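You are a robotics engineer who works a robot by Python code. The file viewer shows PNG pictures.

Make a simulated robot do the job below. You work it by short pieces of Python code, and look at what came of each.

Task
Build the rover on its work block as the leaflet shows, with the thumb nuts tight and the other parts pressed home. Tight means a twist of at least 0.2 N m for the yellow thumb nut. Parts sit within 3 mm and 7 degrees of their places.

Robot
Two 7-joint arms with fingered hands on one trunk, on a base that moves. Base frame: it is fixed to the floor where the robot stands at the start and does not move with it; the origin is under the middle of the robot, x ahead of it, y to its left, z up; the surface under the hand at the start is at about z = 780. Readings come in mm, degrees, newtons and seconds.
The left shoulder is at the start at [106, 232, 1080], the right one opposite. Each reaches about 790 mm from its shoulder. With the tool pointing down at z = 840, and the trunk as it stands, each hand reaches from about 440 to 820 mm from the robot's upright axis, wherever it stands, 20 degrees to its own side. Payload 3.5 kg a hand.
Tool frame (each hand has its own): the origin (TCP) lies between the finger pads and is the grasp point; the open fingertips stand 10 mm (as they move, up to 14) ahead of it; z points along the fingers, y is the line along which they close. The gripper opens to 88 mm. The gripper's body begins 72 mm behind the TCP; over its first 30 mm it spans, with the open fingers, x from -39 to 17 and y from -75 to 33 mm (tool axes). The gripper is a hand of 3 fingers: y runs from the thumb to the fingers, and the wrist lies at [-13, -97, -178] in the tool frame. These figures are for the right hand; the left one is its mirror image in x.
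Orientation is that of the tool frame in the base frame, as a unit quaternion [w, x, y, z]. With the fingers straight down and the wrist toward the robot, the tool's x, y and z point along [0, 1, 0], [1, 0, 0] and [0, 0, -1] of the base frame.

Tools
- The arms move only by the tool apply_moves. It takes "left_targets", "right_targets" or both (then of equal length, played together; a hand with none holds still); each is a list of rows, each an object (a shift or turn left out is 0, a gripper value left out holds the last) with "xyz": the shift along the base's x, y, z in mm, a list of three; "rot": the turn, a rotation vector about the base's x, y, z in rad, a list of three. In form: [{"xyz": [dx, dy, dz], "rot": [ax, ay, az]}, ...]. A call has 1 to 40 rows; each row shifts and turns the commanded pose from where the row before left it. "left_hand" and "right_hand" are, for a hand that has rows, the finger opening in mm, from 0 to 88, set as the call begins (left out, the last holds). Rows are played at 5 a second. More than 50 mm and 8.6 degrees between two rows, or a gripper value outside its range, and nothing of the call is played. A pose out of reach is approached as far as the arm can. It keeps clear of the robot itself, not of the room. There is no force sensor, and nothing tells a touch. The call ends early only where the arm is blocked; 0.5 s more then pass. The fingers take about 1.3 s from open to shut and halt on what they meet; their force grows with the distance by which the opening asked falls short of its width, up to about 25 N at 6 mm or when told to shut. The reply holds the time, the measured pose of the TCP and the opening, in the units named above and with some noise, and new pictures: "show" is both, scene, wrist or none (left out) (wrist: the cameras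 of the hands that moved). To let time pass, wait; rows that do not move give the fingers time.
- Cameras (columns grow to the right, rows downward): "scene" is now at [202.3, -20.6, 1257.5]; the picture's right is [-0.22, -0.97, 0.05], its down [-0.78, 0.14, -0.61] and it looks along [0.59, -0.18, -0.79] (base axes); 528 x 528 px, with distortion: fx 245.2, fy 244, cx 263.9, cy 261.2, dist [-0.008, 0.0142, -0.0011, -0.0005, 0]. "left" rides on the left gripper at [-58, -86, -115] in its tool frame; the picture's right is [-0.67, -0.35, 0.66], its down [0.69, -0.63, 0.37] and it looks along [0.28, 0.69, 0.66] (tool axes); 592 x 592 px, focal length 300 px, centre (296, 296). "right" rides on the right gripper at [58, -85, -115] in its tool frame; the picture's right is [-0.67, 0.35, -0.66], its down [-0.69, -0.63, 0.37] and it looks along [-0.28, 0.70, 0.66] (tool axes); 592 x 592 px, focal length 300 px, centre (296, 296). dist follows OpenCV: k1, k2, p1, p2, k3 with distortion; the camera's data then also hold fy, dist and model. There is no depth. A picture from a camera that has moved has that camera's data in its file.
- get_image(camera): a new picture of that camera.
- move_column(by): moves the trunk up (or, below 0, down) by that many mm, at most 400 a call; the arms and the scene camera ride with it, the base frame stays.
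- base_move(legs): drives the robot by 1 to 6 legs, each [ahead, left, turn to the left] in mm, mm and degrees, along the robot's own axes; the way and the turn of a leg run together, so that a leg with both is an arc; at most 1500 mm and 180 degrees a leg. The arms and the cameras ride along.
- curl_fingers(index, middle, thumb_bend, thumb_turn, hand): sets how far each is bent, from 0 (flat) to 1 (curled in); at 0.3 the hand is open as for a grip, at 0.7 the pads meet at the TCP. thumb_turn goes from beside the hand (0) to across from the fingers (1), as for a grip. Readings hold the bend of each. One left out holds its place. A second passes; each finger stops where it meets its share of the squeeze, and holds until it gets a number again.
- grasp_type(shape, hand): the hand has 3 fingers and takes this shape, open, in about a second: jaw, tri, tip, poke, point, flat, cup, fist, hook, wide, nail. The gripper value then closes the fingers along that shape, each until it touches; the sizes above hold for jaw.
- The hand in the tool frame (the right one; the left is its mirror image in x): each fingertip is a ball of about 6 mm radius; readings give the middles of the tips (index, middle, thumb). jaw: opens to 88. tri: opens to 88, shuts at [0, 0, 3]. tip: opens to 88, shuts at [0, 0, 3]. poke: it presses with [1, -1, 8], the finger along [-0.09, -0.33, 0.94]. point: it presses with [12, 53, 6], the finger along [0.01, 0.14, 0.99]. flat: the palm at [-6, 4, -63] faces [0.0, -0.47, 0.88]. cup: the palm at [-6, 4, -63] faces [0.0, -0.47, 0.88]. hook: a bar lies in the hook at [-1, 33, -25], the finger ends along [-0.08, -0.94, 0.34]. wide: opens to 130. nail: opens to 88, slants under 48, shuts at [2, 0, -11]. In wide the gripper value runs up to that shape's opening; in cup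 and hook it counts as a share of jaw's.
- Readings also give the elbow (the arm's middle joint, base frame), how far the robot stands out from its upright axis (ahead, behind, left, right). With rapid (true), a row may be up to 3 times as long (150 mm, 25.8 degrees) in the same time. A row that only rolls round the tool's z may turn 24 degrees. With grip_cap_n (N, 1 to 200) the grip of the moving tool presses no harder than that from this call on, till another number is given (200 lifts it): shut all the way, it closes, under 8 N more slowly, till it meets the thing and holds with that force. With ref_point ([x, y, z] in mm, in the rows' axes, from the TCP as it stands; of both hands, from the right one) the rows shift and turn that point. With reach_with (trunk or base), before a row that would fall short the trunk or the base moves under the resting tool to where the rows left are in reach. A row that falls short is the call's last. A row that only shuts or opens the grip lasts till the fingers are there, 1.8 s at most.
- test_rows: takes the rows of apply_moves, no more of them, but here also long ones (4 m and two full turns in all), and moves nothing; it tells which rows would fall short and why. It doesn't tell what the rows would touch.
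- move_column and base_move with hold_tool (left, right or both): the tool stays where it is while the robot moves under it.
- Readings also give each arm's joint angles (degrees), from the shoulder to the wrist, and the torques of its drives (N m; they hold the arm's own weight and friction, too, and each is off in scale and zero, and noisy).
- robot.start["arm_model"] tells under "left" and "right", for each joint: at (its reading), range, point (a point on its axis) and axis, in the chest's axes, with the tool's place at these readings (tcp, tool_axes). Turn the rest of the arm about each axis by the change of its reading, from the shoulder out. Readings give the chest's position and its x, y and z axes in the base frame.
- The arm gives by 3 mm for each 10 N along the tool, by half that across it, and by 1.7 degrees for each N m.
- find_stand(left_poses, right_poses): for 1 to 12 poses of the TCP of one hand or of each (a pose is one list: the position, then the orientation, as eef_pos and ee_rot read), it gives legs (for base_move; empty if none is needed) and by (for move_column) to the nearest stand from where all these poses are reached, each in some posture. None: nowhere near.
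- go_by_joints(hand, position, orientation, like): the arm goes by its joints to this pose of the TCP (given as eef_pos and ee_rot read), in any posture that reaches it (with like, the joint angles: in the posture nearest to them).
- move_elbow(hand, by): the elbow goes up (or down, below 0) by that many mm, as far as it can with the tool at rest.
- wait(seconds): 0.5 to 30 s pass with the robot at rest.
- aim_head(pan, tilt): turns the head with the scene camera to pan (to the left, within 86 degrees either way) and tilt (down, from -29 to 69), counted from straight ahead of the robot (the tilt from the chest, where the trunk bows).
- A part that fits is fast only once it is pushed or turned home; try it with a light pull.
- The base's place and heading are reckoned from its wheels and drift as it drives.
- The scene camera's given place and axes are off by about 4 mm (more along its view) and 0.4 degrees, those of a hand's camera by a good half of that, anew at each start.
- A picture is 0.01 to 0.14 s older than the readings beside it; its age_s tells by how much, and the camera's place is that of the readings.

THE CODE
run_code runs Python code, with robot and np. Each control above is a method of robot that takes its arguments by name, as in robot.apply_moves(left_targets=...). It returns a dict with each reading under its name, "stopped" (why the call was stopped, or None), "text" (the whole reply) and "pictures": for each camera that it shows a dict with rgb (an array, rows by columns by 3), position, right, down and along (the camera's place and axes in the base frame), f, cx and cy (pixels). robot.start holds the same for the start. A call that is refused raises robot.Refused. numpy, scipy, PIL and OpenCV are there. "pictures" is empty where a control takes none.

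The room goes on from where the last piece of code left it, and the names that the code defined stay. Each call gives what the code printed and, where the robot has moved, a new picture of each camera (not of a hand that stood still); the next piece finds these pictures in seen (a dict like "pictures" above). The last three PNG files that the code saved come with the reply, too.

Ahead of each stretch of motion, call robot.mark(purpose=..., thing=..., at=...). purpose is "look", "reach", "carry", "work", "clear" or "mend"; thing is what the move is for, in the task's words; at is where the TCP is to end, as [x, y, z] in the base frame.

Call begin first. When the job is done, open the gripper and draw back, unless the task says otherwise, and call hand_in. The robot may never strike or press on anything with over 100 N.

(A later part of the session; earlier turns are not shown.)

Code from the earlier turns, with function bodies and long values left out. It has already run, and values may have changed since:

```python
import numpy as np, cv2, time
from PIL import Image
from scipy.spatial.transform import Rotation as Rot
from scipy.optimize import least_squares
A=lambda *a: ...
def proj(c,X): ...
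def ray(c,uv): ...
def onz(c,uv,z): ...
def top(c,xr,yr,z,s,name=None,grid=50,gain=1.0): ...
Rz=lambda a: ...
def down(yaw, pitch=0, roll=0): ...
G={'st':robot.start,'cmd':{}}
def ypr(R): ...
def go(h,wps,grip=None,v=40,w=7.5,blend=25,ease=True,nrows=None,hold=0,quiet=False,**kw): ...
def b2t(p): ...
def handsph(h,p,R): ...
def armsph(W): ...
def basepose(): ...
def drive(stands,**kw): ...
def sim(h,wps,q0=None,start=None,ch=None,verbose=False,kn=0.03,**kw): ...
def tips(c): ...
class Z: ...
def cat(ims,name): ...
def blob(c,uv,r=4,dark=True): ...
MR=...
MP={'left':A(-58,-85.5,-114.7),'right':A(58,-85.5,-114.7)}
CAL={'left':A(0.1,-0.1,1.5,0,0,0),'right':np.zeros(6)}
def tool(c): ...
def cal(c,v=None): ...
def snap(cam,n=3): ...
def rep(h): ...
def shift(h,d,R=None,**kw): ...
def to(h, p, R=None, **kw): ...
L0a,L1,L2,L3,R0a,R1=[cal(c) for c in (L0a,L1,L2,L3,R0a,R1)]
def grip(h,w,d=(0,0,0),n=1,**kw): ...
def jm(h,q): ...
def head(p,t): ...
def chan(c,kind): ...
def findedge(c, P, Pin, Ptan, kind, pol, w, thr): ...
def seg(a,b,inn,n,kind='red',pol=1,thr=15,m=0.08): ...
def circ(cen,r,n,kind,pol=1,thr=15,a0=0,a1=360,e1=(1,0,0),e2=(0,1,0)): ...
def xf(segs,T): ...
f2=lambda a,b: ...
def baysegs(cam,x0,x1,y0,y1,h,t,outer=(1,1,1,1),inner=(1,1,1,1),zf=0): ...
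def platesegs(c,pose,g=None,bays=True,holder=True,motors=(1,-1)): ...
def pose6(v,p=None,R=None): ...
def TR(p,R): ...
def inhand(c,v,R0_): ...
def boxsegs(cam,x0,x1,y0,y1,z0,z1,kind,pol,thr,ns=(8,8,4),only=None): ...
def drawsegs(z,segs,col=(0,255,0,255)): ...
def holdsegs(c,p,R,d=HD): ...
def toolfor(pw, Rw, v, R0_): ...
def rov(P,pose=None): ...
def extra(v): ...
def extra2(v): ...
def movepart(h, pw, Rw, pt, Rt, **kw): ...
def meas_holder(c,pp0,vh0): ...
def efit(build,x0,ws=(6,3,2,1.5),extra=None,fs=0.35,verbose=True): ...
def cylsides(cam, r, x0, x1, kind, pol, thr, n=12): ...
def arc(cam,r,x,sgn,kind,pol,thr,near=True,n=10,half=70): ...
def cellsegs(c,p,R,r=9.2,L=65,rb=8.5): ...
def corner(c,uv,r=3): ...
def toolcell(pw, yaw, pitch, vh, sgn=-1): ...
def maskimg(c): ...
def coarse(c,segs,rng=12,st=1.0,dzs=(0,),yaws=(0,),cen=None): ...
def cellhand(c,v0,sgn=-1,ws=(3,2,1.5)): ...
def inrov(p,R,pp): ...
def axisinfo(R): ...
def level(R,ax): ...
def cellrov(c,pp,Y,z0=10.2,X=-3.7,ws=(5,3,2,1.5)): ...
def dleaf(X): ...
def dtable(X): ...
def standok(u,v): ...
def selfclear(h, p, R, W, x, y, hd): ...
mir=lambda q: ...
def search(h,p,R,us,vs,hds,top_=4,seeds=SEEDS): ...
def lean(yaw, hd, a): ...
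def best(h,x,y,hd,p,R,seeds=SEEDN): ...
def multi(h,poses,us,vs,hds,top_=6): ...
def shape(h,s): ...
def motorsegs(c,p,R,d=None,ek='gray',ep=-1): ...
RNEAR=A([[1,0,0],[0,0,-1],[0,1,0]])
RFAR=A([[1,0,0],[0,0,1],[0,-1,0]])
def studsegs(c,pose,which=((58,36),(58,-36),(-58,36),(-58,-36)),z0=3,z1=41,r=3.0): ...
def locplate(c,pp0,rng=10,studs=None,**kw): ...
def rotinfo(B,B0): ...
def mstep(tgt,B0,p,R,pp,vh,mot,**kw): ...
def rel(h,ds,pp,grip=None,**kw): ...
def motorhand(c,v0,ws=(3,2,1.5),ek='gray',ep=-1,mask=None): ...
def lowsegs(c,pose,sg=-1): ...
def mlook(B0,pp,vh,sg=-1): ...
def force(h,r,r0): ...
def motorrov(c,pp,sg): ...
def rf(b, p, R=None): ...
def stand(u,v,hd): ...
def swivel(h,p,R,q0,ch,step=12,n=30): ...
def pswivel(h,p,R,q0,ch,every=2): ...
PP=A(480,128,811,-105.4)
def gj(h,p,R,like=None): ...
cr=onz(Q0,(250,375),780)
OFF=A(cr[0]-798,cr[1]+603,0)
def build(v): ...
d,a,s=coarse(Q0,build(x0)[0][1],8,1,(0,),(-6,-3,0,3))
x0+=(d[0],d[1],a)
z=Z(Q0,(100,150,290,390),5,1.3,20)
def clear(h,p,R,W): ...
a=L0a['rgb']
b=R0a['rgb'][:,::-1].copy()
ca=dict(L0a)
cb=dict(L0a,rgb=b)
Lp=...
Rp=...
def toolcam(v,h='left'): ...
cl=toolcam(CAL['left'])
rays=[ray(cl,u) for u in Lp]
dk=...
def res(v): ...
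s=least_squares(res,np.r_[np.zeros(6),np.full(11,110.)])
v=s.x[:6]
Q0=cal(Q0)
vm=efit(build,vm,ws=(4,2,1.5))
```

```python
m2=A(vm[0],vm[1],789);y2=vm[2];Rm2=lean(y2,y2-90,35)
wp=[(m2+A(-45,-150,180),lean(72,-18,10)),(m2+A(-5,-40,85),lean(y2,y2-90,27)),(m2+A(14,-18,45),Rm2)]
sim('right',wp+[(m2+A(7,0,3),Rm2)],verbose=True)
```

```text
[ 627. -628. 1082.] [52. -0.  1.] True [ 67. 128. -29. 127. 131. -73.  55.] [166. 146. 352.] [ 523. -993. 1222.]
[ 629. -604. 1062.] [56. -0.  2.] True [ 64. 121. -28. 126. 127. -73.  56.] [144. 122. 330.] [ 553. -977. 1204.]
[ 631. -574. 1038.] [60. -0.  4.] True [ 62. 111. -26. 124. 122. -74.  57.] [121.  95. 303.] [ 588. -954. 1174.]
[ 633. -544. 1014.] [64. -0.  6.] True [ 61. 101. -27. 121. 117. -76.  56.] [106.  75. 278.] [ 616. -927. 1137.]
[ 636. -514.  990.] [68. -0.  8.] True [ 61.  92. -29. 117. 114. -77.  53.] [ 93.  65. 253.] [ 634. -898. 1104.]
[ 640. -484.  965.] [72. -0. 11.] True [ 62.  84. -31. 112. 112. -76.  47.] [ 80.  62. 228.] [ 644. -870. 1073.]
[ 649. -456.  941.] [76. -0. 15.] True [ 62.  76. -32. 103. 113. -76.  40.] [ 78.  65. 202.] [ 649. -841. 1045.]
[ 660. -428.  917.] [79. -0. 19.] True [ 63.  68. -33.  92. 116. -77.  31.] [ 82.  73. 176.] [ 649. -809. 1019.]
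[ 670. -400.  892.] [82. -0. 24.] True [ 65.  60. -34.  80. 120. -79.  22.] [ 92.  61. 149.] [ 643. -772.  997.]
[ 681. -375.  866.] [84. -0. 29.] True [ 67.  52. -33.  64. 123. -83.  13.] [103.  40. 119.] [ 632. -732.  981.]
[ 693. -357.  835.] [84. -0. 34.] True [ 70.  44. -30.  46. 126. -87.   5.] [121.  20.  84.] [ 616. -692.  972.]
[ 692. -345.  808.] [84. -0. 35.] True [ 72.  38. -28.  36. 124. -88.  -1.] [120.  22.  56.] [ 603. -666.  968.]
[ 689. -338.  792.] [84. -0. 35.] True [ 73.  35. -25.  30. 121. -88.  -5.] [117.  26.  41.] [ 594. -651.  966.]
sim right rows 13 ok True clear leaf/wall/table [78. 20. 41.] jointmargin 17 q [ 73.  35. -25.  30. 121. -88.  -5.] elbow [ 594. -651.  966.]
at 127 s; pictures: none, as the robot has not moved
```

```python
shape('right','tip')
go('right',wp,grip=78,v=35)
Q1=snap('right',4);print(G['st']['right_fingertips'],G['st']['right_elbow'])
HMR=[(592,270),(460,245),(400,232),(300,280),(300,312),(315,350),(290,385),(215,450),(222,482),(420,375),(535,520),(545,592),(592,592)]
Q1['mask']=[HMR]
def build(v): return [(Q1,motorsegs(Q1,A(v[:3]),Rz(v[3])))]
x0=np.r_[m2,y2];d,a,s=coarse(Q1,build(x0)[0][1],8,1,(0,),(-3,0,3));x0+=(d[0],d[1],0,a);vm=efit(build,x0,ws=(3,2,1.5))
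z=Z(Q1,(190,260,330,490),4,1.3,20);drawsegs(z,build(vm)[0][1])
for t in tips(Q1): z.ball(t,6)
z.save('a.png')
```

```text
tip [[-0.1, 48.2, 1.7], [-7.8, -2.7, -34.8], [0.0, -50.3, 0.6]] 86.1 [0.31, 0.9, 0.3, 0.97]
t=131.4 right p=[ 697.8 -356.3  833.5] ypr=[84.5  0.2 35.5] err=[ 1.4  0.1 -0.5] rerr=[0.2 0.4 0.2] w=78.3 q=[71, 44, -31, 44, 129, -88, 4] stop=None
[[0.6, 43.4, 3.2], [-7.4, -2.7, -39.3], [0.0, -46.1, 2.1]] [621.1, -691.9, 976.2]
fit [ 680.06 -336.4   788.92   84.52] n 70 / 200 med 0.18 sd [0.06 0.17 0.26 0.12]
at 131 s; pictures: scene, right, a.png
```

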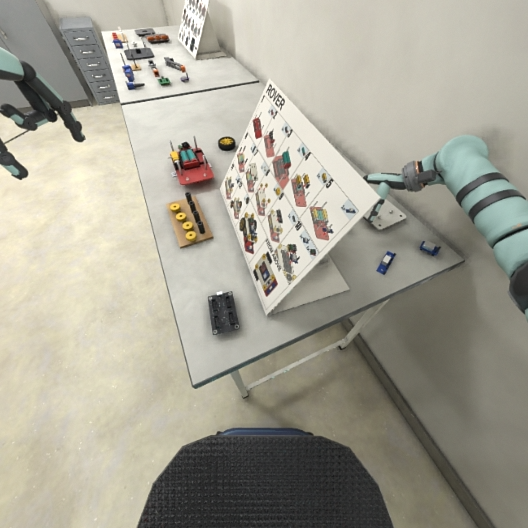

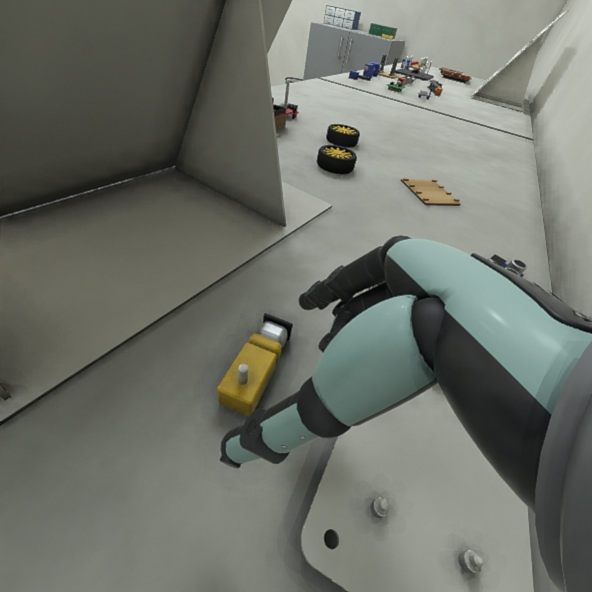

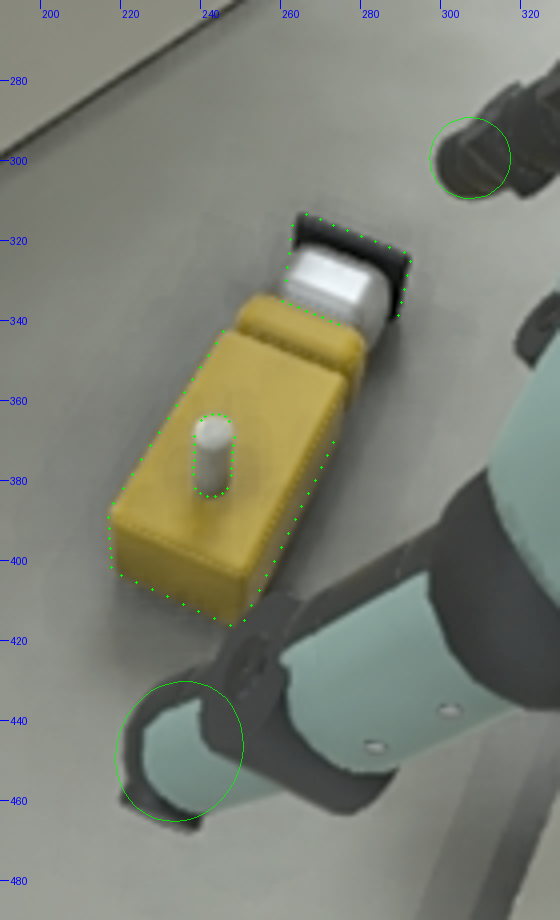

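```python
m2=A(680.1,-336.4,789);y2=84.5;Rm2=lean(y2,y2-90,35)
pg=m2+Rz(y2)@A(0,-5.2,0.3)-Rm2[:,2]*3.0+Rm2[:,1]*1.3
to('right',pg,Rm2,v=16)
grip('right',0)
Q2=snap('right',4)
robot.mark(purpose="carry",thing="rear motor",at=[520,130,828])
shift('right',(-6,-5,35),v=18)
Q3=snap('right',4);print(G['st']['right_fingertips'])
MR3=[[(592,270),(400,232),(325,270),(296,296),(314,308),(314,375),(276,395),(262,395),(252,408),(236,412),(228,445),(280,462),(592,592)]]
Q2['mask']=MR3
def build(v): return [(Q2,motorsegs(Q2,A(v[:3]),Rz(v[3])))]
x0=np.r_[m2,y2];d,a,s=coarse(Q2,build(x0)[0][1],5,0.5,(0,),(-2,-1,0,1,2));x0+=(d[0],d[1],0,a);vm=efit(build,x0,ws=(3,2,1.5))
p,R=tool(Q2);pin=R.T@(vm[:3]-p);RM0=R.T@Rz(vm[3]);print(pin,RM0)
G['hmask']=MR3;G['my']=pin[1]
def motorhand(c,v0,ws=(3,2,1.5),ek='gray',ep=-1,mask=None):
    c2=dict(c);c2['mask']=mask or G['hmask'];v0=A(v0)
    b=lambda v:[(c2,motorsegs(c2,*inhand(c2,v,RM0),None,ek,ep))]
    v=efit(b,v0,ws=ws,extra=lambda v:np.r_[(v[1]-G['my'])*6.0,v[3]*0.5,(v[5]-v0[5])*0.3]);return v,b,inhand(c2,v,RM0)
vh,b,_=motorhand(Q3,np.r_[pin,0,0,0])
z=Z(Q2,(195,275,335,465),4.5,1.3);drawsegs(z,build(vm)[0][1]);z2=Z(Q3,(195,275,335,465),4.5,1.3);drawsegs(z2,b(vh)[0][1]);cat([z.im,z2.im],'a.png')
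```

```text
t=132.8 right p=[ 688.5 -336.2  791.2] ypr=[84.6 -0.2 34.9] err=[ 2.7 -0.4 -1.1] rerr=[0.  0.4 0.2] w=78.3 q=[72, 38, -32, 35, 126, -85, -3] stop=None
t=134.1 right p=[ 688.5 -336.2  791.5] ypr=[84.5 -0.3 34.9] err=[ 2.8 -0.4 -0.8] rerr=[-0.   0.4  0.2] w=69.8 q=[72, 38, -32, 35, 126, -85, -3] stop=None
tips [[0.4, 34.0, 5.6], [-7.0, -2.4, -45.0], [0.4, -36.7, 3.1]]
t=135.2 right p=[ 681.7 -342.7  827.8] ypr=[84.4 -0.2 34.7] err=[ 1.9 -1.8  0.5] rerr=[-0.   0.1  0. ] w=67.4 q=[71, 43, -32, 47, 126, -85, 6] stop=None
[[0.8, 35.6, 4.7], [-7.6, -2.2, -49.2], [-0.4, -34.8, 3.1]]
fit [ 680.57 -336.26  789.51   84.36] n 55 / 200 med 0.21 sd [0.06 0.17 0.24 0.13]
[ 5.39 -0.78  6.14] [[ 0.    0.82  0.57]
 [ 1.    0.   -0.  ]
 [-0.01  0.57 -0.82]]
fit [ 5.66 -0.76  4.02  0.16 -3.32 -0.23] n 54 / 200 med 0.13 sd [0.06 0.05 0.1  0.13 0.25 0.14]
at 135 s; pictures: scene, right, a.png
```

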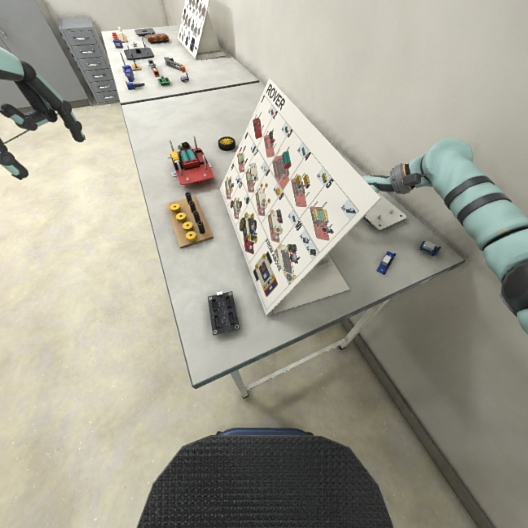

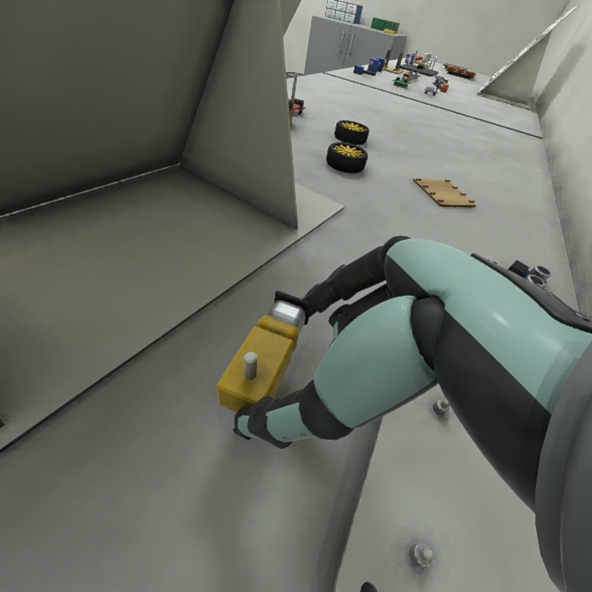

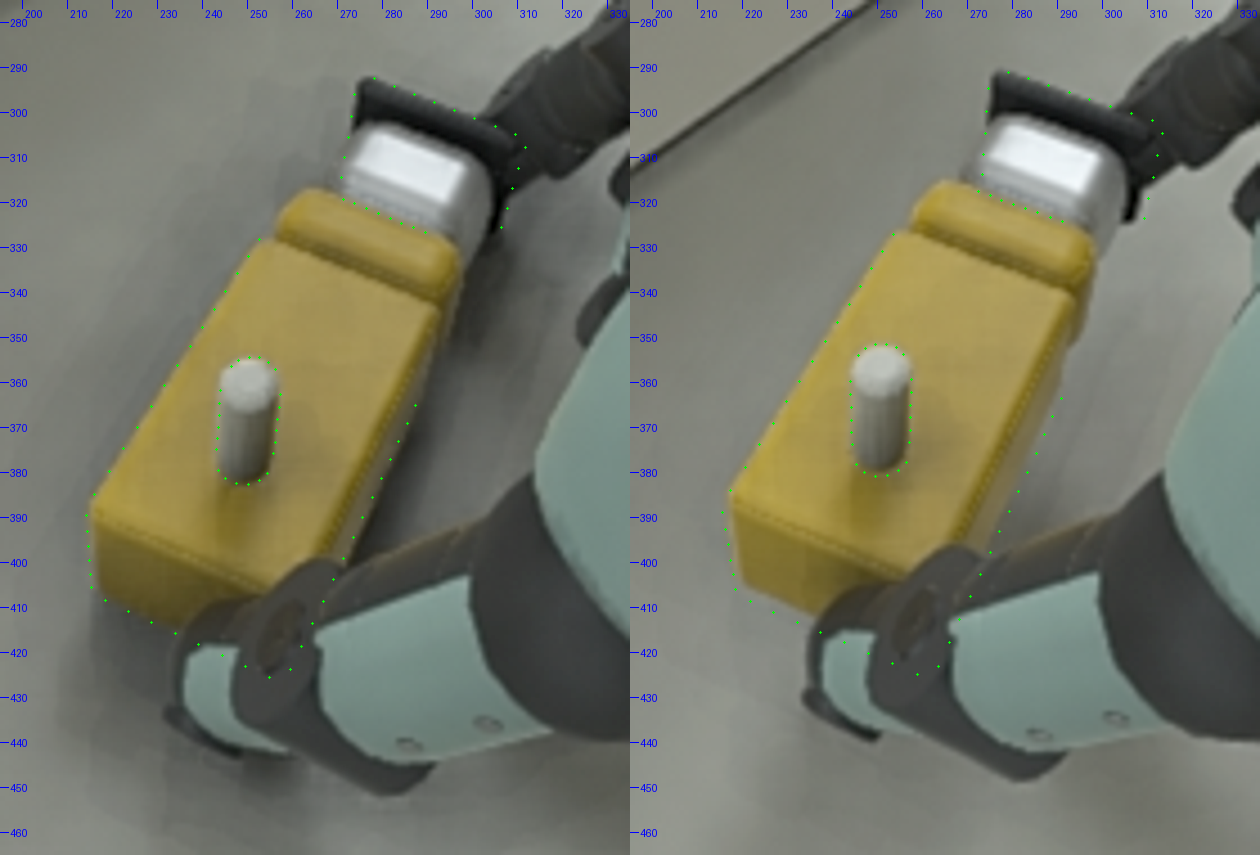

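```python
c2=dict(Q3);c2['mask']=MR3
b=lambda v:[(c2,motorsegs(c2,*inhand(c2,v,RM0)))]
vh=efit(b,A(5.3,0.8,6,0,0,0),ws=(4,3,2,1.5),extra=lambda v:A([v[3]*0.5]))
z2=Z(Q3,(195,275,335,465),4.5,1.3);drawsegs(z2,b(vh)[0][1]);z2.save('a.png')
b0=basepose()
wp=[(m2+A(-25,-60,110),lean(80,-10,20)),(m2+A(-55,-170,215),lean(65,-25,5)),rf(b0,(440,-330,1085),down(-10))]
sim('right',wp)
go('right',wp);print(G['st']['right_elbow'])
```

```text
fit [ 4.77  1.75  7.25 -0.83 -2.57 -0.69] n 60 / 200 med 0.05 sd [0.07 0.13 0.19 0.12 0.21 0.12]
sim right rows 12 ok True clear leaf/wall/table [61. 44. 91.] jointmargin 18 q [  77.  109.  -29.  126.  126. -102.   88.] elbow [ 594. -947. 1174.]
t=138.1 right p=[ 639.3 -602.3 1082.4] ypr=[40.3  0.1  0.5] err=[ 1.1  0.4 -2.6] rerr=[0.5 0.2 0.1] w=67.3 q=[78, 110, -31, 126, 125, -100, 87] stop=None
[589.0, -953.3, 1174.4]
at 138 s; pictures: scene, right, a.png
```

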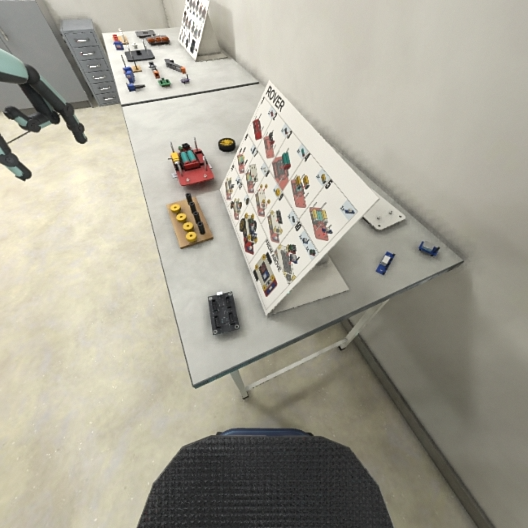

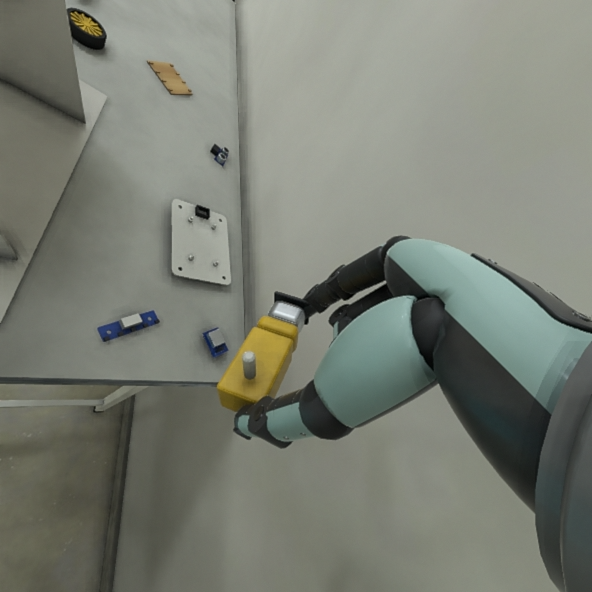

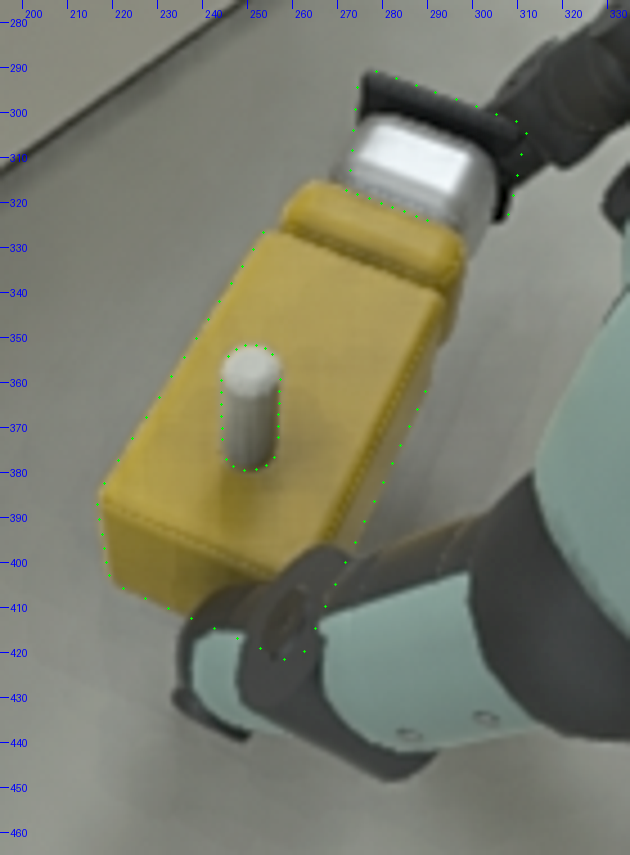

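```python
import inspect
names=[k for k,v in globals().items() if callable(v) and getattr(v,'__module__',None) in (None,'__main__','builtins') and hasattr(v,'__code__')]
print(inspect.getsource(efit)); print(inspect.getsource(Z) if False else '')
print(RM0,RNEAR,RFAR,vh,PP,OFF,basepose())
print(MR3)
c=snap('right',3);cs=snap('scene',2)
Image.fromarray(c['rgb'].astype(np.uint8)).resize((1184,1184),Image.LANCZOS).save('a.png');Image.fromarray(cs['rgb'].astype(np.uint8)).save('b.png')
print(G['st']['right_fingertips'],G['st']['right_gripper_width'],G['st']['right_joint angles'])
import os;print([f for f in os.listdir('.') if f.endswith('png')])
```

```text
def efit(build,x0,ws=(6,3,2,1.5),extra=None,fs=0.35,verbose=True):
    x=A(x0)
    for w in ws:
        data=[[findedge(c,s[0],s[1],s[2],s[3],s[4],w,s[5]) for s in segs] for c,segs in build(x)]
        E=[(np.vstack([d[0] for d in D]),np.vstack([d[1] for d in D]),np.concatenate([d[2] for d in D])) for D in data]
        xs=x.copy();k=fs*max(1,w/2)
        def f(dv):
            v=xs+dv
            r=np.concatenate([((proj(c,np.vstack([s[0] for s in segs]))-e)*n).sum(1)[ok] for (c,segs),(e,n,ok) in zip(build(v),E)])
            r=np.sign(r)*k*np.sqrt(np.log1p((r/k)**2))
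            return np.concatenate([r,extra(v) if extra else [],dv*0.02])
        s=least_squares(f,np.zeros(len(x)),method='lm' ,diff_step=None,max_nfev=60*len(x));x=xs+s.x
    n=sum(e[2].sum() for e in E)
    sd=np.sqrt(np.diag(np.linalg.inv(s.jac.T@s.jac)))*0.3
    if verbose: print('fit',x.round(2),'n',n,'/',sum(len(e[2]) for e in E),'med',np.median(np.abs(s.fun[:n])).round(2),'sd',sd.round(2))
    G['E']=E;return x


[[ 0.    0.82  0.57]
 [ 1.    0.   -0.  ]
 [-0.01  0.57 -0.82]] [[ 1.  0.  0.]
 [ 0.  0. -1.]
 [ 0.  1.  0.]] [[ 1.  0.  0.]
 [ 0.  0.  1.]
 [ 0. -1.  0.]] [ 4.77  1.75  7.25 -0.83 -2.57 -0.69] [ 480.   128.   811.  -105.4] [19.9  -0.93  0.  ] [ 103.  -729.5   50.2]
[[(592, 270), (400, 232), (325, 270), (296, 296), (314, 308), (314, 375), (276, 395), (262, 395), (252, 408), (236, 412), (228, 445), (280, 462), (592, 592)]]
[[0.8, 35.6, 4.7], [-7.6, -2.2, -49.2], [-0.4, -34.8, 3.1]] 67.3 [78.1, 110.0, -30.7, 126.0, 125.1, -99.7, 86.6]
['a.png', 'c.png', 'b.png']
at 138 s; pictures: a.png, b.png
```

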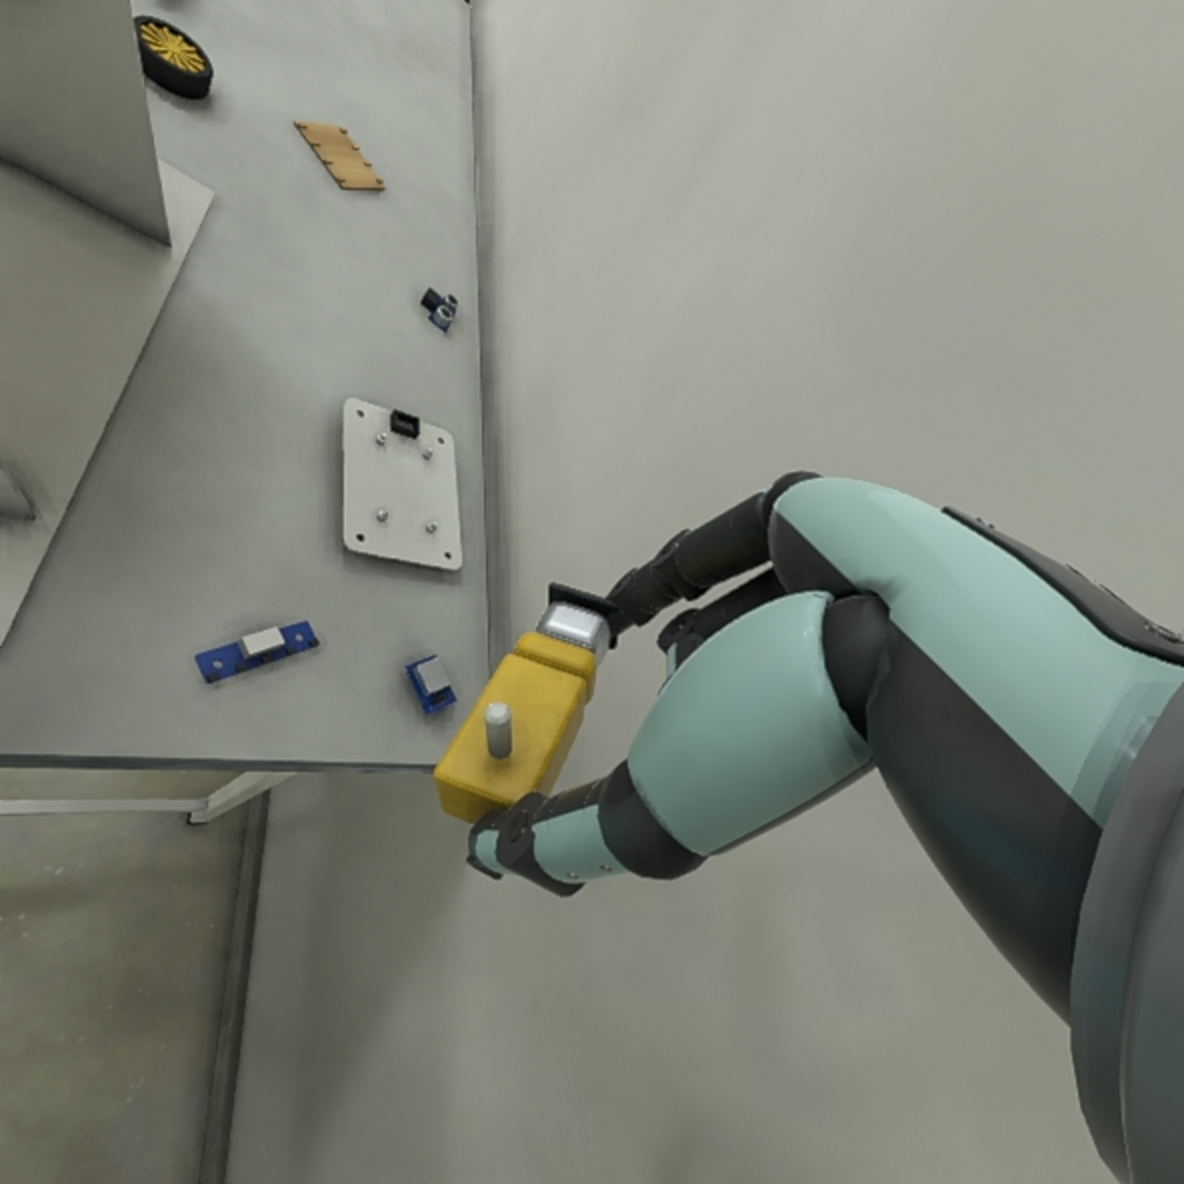

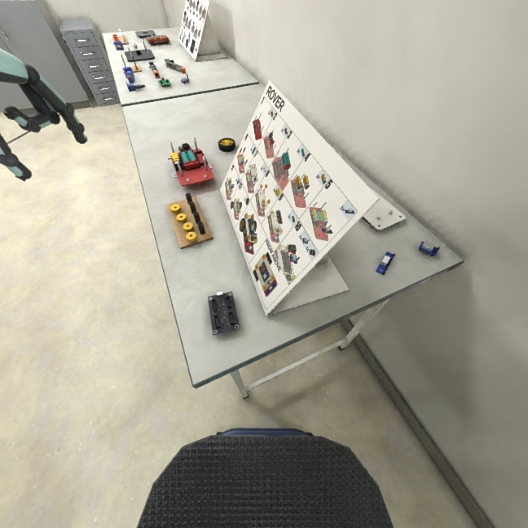

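```python
G['my']=1.75
print(b2t(A(basepose()[0],basepose()[1],0)-OFF))
OFFsave=OFF.copy()
pT,RT=toolfor(rov((-7.9,36.65,11),PP),Rz(PP[3])@RFAR,vh,RM0);print(pT,ypr(RT),RT.round(2))
OFF[:]=(2,6,0)
for s in [(-950,1150,20),(-925,1225,10),(-950,1150,10),(-980,1100,20),(-950,1100,30)]:
    b=stand(*s);o=best('right',b[0],b[1],b[2],pT,RT);o2=best('right',b[0],b[1],b[2],pT+A(0,0,60),RT);print(s,b,o,o2,sep='\n   ')
OFF[:]=OFFsave
print(G['st']['stands out'])
```

```text
[-656.97 -308.62    0.  ]
[520.67 126.72 830.2 ] [-106.73   -0.1   -52.54] [[ 0.58 -0.29 -0.76]
 [-0.17 -0.96  0.23]
 [-0.79 -0.   -0.61]]
(-950, 1150, 20)
   (184.75188568829867, 761.8486883519795, 20)
   (np.float64(31.223940616443713), np.float64(31.223940616443713), array([100., 282.,  54.]), 370, array([  15.,  108.,  -62.,   68.,  133., -113.,  114.]), array([ 485.,  305., 1123.]))
   (np.float64(26.46378358776667), np.float64(26.46378358776667), array([115., 282., 114.]), 381, array([  16.,  116.,  -63.,   72.,  138., -115.,  111.]), array([ 479.,  317., 1167.]))
(-925, 1225, 10)
   (228.54148644817133, 827.6701959713814, 10)
   (np.float64(37.405181237946664), np.float64(37.405181237946664), array([100., 282.,  54.]), 364, array([  22.,   97.,  -49.,   57.,  120., -127.,  113.]), array([ 462.,  325., 1075.]))
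   (np.float64(33.339223235635785), np.float64(33.339223235635785), array([115., 282., 114.]), 368, array([  19.,  105.,  -45.,   61.,  126., -131.,  113.]), array([ 454.,  328., 1117.]))
(-950, 1150, 10)
   (184.75188568829867, 761.8486883519795, 10)
   (np.float64(32.242926956986935), np.float64(32.242926956986935), array([100., 282.,  54.]), 363, array([  74.,   98., -107.,   68.,  132., -126.,  124.]), array([ 460.,  279., 1110.]))
   (np.float64(24.287146015734663), np.float64(24.287146015734663), array([115., 282., 114.]), 373, array([  84.,  105., -108.,   72.,  136., -140.,  130.]), array([ 436.,  274., 1136.]))
(-980, 1100, 20)
   (142.69193192208604, 721.4635389875898, 20)
   (np.float64(27.42600719954993), np.float64(27.42600719954993), array([100., 282.,  54.]), 363, array([  16.,  103.,  -48.,   69.,  137., -131.,  129.]), array([ 449.,  264., 1104.]))
   (np.float64(24.96943757610609), np.float64(24.96943757610609), array([115., 282., 114.]), 377, array([  78.,  112., -109.,   73.,  139., -135.,  129.]), array([ 441.,  271., 1147.]))
(-950, 1100, 30)
   (171.64242675625542, 713.5978636283639, 30)
   (np.float64(24.878875360615467), np.float64(24.878875360615467), array([100., 282.,  54.]), 379, array([ 19., 115., -86.,  77., 139., -95., 108.]), array([ 532.,  317., 1157.]))
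   (np.float64(23.76135809310101), np.float64(23.76135809310101), array([115., 282., 114.]), 374, array([  31.,  123.,  -93.,   81.,  140., -102.,  107.]), array([ 511.,  323., 1196.]))
[515.0, 259.0, 565.0, 591.0]
at 138 s; pictures: none, as the robot has not moved
```

```python
robot.mark(purpose='carry',thing='motor',at=[521,127,830])
s1=stand(-985,-240,12)
OFF[:]=(6,4,0)
s2=stand(-985,700,20);s3=stand(-955,1150,20)
print(s1,s2,s3)
r=drive([s1,s2,s3])
rep('right')
```

```text
(-195.5672985894205, -577.2768066795628, 12) (36.99117799337864, 334.76788709186974, 20) (183.92680321593718, 761.1596342451837, 20)
base [148.5 782.8  22.4] t 147.8 stop None out [515.0, 250.0, 565.0, 591.0]
t=147.8 right p=[ 679.6  641.  1083.2] ypr=[12.3 -0.2  0.1] err=[0. 0. 0.] rerr=[0. 0. 0.] w=68.4 q=[78, 110, -30, 126, 126, -101, 87] stop=None
at 148 s; pictures: scene, right, left
```

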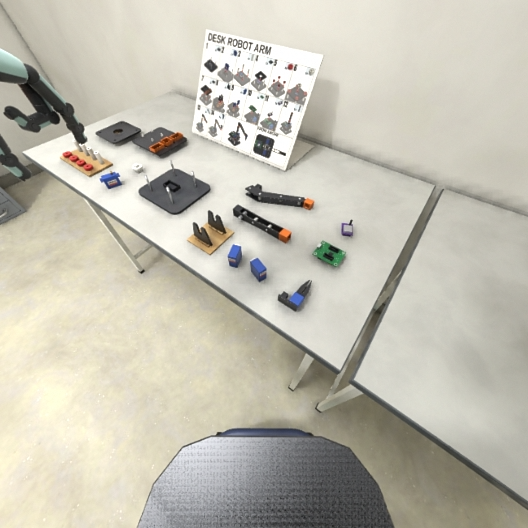

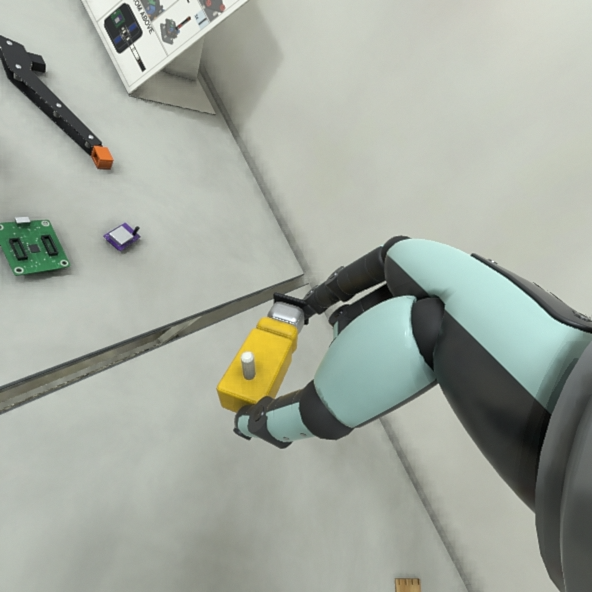

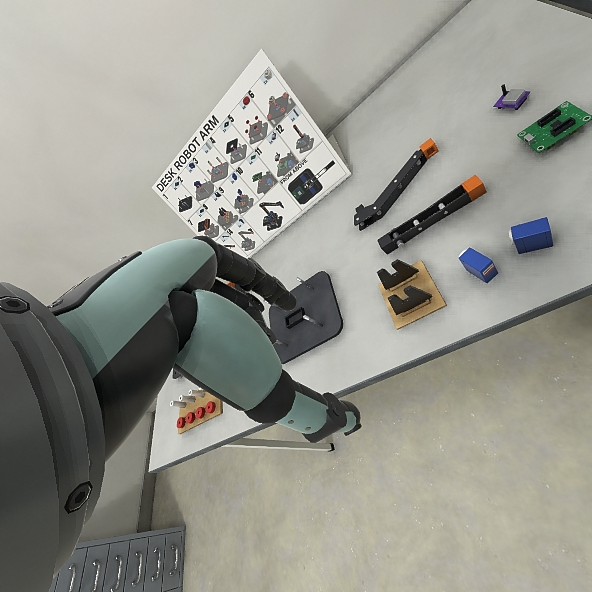

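```python
robot.mark(purpose='look',thing='rover plate',at=[680,641,1083])
head(-75,38)
cs=snap('scene',4)
Image.fromarray(cs['rgb'].astype(np.uint8)).resize((1056,1056),Image.LANCZOS).save('a.png')
top(cs,(380,720),(-30,300),811,3,'b.png')
```

```text
at 150 s; pictures: scene, a.png, b.png
```

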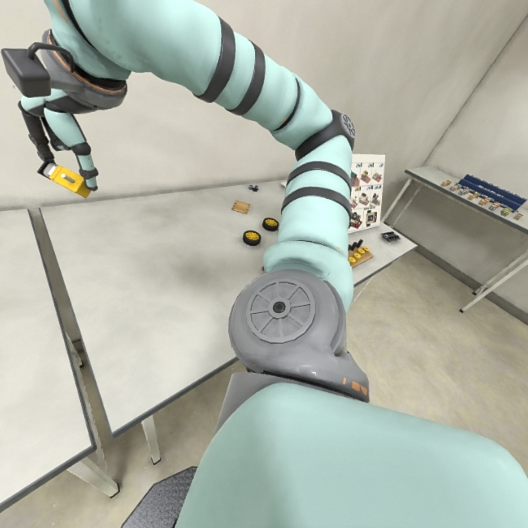

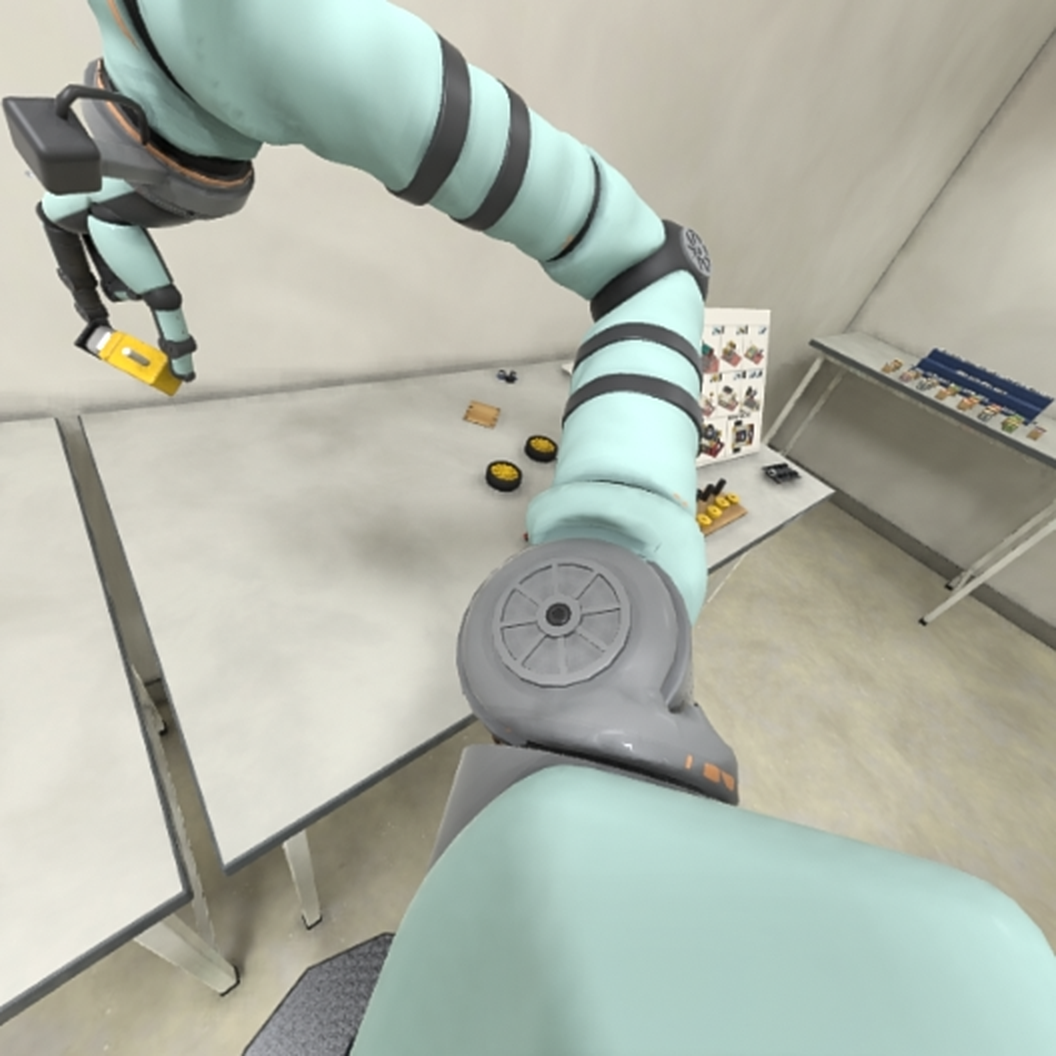

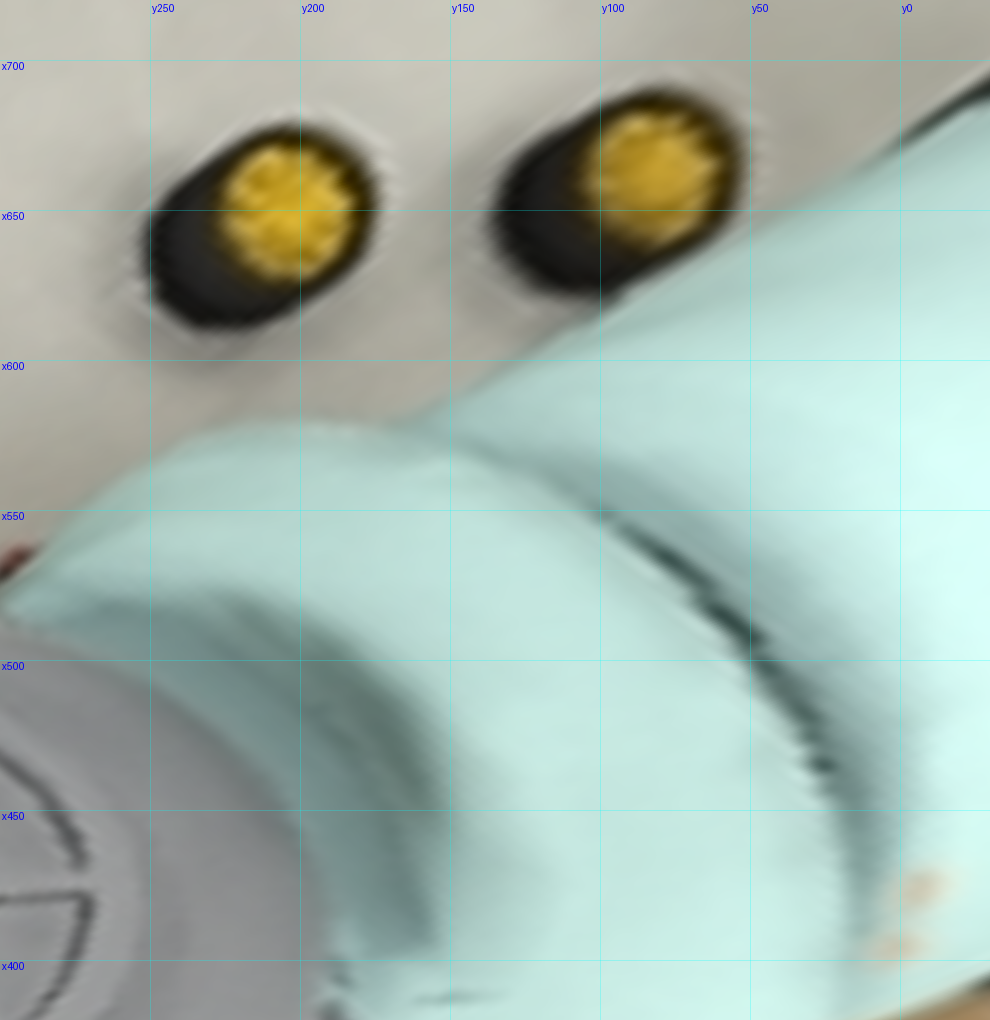

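```python
im=top(cs,(600,720),(20,240),802,4,'b.png')
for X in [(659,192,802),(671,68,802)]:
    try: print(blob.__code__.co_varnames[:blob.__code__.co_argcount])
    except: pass
OFF[:]=(10,15,0);pp=PP+A(8,10,0,0)
pT,RT=toolfor(rov((-7.9,36.65,11),pp),Rz(pp[3])@RFAR,vh,RM0)
b=basepose();print(b2t(A(b[0],b[1],0)-OFF))
print(best('right',b[0],b[1],b[2],pT,RT))
wps=[((690,420,1030),lean(-45,-180,10)),((600,200,960),lean(-90,170,38)),(pT+A(10,0,75),RT)]
q=sim('right',wps,verbose=True)
q=sim('right',[(pT,RT)],q0=q,start=wps[-1],verbose=True)
```

```text
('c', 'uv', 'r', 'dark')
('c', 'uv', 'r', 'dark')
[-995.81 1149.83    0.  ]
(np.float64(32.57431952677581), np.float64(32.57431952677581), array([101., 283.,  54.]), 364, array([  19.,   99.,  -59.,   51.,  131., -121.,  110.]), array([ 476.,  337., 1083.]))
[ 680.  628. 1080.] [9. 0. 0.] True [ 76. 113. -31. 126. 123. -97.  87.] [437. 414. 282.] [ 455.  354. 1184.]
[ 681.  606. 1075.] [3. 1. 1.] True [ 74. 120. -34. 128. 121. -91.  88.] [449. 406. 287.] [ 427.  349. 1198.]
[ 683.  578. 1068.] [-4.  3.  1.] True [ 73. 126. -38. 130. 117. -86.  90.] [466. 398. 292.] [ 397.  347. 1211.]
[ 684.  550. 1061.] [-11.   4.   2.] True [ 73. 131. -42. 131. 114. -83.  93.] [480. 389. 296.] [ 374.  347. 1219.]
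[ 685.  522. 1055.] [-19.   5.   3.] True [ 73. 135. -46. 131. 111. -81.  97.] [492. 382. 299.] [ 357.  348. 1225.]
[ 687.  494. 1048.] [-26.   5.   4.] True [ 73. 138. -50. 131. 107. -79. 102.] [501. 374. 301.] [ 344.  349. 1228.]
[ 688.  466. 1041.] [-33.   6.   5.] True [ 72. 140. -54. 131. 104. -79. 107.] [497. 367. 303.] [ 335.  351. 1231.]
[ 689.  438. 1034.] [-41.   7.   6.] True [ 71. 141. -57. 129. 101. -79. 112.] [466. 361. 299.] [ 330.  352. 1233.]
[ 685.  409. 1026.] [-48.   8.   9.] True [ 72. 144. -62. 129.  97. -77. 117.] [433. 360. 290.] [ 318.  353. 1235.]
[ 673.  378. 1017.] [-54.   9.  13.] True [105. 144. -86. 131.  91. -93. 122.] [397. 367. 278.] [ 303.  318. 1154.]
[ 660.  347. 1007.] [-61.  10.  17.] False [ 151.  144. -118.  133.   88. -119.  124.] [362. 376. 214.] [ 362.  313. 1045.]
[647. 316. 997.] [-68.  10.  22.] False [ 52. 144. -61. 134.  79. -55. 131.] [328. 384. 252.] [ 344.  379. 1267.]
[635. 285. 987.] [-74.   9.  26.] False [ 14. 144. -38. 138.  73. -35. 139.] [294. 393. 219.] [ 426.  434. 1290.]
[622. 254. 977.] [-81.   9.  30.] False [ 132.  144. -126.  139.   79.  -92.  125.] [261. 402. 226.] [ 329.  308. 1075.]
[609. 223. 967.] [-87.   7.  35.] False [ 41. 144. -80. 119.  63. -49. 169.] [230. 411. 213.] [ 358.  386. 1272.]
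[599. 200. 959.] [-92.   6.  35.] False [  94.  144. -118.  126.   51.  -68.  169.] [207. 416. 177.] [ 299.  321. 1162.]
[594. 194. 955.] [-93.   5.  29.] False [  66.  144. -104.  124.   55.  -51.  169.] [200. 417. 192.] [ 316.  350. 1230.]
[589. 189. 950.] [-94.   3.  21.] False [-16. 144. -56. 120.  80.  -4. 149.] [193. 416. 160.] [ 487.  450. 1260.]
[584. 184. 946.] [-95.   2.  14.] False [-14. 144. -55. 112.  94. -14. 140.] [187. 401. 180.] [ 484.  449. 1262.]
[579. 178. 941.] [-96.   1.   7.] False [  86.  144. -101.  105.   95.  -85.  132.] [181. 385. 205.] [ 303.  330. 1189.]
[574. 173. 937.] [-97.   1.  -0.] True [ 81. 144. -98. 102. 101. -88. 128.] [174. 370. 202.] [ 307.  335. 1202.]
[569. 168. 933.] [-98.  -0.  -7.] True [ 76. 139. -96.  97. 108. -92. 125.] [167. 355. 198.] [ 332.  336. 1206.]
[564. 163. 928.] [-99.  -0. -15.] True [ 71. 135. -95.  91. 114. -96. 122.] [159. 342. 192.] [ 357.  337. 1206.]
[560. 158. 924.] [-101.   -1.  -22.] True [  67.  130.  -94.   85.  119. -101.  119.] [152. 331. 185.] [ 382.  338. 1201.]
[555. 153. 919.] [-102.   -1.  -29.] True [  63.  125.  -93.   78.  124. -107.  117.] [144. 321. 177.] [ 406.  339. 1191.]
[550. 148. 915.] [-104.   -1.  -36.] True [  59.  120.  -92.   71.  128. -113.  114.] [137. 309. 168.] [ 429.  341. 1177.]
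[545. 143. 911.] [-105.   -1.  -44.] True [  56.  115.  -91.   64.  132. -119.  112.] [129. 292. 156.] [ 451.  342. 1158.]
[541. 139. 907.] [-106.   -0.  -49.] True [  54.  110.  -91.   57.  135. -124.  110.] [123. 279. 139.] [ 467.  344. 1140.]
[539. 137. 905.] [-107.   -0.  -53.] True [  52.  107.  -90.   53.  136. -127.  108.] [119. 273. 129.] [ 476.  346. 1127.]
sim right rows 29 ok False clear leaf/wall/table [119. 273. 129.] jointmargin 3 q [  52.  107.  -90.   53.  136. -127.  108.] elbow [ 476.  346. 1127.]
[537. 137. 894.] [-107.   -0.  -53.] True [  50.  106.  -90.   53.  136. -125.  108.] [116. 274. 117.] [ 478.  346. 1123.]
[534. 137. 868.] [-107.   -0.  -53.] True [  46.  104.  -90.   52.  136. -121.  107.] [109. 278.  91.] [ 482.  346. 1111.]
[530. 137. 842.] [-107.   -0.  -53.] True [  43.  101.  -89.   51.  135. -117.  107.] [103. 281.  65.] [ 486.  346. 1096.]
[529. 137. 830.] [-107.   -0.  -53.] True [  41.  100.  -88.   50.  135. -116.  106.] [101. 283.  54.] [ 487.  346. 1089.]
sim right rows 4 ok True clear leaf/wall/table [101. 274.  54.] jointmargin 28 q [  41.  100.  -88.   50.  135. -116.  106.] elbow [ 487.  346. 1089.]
at 150 s; pictures: b.png
```

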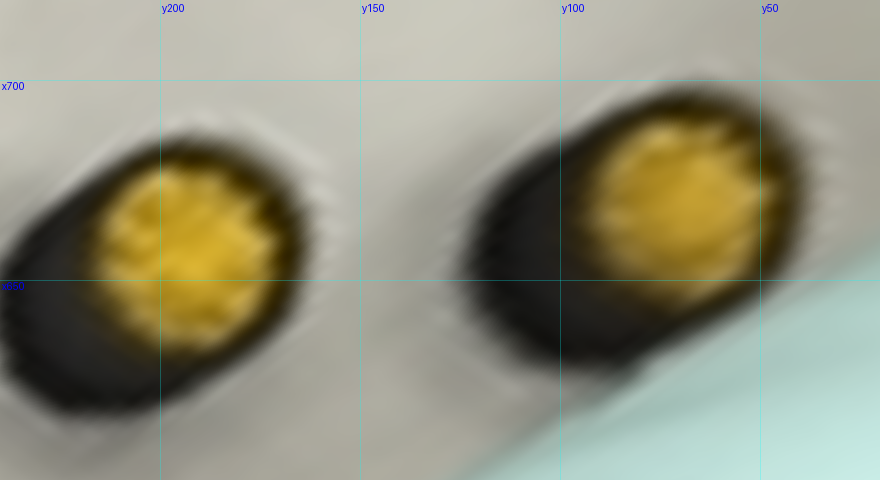

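```python
wps=[((700,420,985),lean(-40,50,22)),((610,210,935),lean(-88,2,45)),(pT+A(8,0,70),RT)]
q=sim('right',wps,verbose=True)
```

```text
[ 681.  628. 1077.] [ 9. -1. -1.] True [  77.  111.  -31.  126.  124. -101.   88.] [434. 413. 280.] [ 464.  357. 1179.]
[ 683.  605. 1067.] [ 4. -2. -3.] True [  74.  114.  -33.  127.  123. -101.   90.] [438. 404. 282.] [ 451.  354. 1185.]
[ 686.  576. 1054.] [-3. -2. -6.] True [  71.  117.  -34.  127.  121. -103.   94.] [444. 392. 284.] [ 439.  351. 1192.]
[ 688.  546. 1041.] [-10.  -3.  -9.] True [  68.  120.  -36.  127.  120. -104.   97.] [450. 381. 286.] [ 430.  351. 1198.]
[ 691.  517. 1028.] [-17.  -3. -12.] True [  65.  122.  -37.  126.  118. -105.  101.] [454. 370. 287.] [ 424.  352. 1203.]
[ 694.  488. 1015.] [-24.  -2. -15.] True [  61.  123.  -38.  124.  116. -107.  105.] [458. 359. 278.] [ 423.  353. 1207.]
[ 696.  459. 1002.] [-31.  -2. -18.] True [  56.  123.  -39.  122.  114. -109.  109.] [459. 348. 265.] [ 425.  355. 1208.]
[699. 430. 990.] [-38.  -1. -21.] True [  52.  122.  -39.  119.  113. -112.  113.] [457. 338. 251.] [ 430.  356. 1207.]
[692. 401. 980.] [-44.  -1. -24.] True [  48.  123.  -40.  115.  115. -114.  116.] [433. 335. 241.] [ 431.  358. 1209.]
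[679. 371. 973.] [-51.  -2. -27.] True [  44.  124.  -42.  112.  117. -115.  117.] [398. 335. 232.] [ 429.  360. 1214.]
[666. 342. 966.] [-58.  -2. -30.] True [  41.  125.  -43.  108.  119. -116.  117.] [364. 334. 223.] [ 430.  363. 1217.]
[654. 312. 959.] [-65.  -2. -34.] True [  37.  125.  -44.  103.  122. -117.  118.] [329. 334. 214.] [ 434.  364. 1216.]
[641. 283. 952.] [-71.  -2. -37.] True [  32.  124.  -45.   97.  124. -119.  118.] [294. 318. 205.] [ 440.  364. 1211.]
[629. 253. 945.] [-78.  -2. -40.] True [  28.  122.  -46.   90.  126. -121.  118.] [260. 301. 195.] [ 447.  362. 1201.]
[616. 224. 938.] [-85.  -1. -44.] True [  25.  119.  -46.   82.  129. -125.  118.] [225. 284. 184.] [ 456.  358. 1186.]
[596. 196. 928.] [-92.  -0. -46.] True [  22.  116.  -48.   74.  131. -127.  117.] [190. 275. 167.] [ 461.  353. 1170.]
[570. 170. 916.] [-98.  -0. -49.] True [  20.  113.  -51.   66.  134. -127.  115.] [157. 274. 148.] [ 464.  348. 1154.]
[549. 149. 906.] [-104.   -0.  -51.] True [  19.  109.  -53.   58.  136. -129.  112.] [131. 274. 133.] [ 467.  343. 1134.]
[537. 137. 900.] [-107.   -0.  -53.] True [  18.  106.  -54.   52.  136. -130.  111.] [118. 275. 124.] [ 469.  340. 1120.]
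sim right rows 19 ok True clear leaf/wall/table [118. 274. 124.] jointmargin 17 q [  18.  106.  -54.   52.  136. -130.  111.] elbow [ 469.  340. 1120.]
at 150 s; pictures: none, as the robot has not moved
```

```python
robot.mark(purpose='carry',thing='motor',at=[529,137,830])
go('right',wps)
c=snap('right',3);c['mask']=MR3
z=Z(c,(0,100,500,592),2.2,1.4,50);drawsegs(z,platesegs(c,pp,holder=False,motors=(1,))+studsegs(c,pp),'yellow');z.save('a.png')
```

```text
t=154.0 right p=[537.4 137.8 898.8] ypr=[-106.4   -0.2  -52.5] err=[ 0.7  1.1 -1.4] rerr=[ 0.1 -0.1  0.3] w=68.4 q=[28, 109, -67, 55, 137, -127, 110] stop=None
at 154 s; pictures: scene, right, a.png
```

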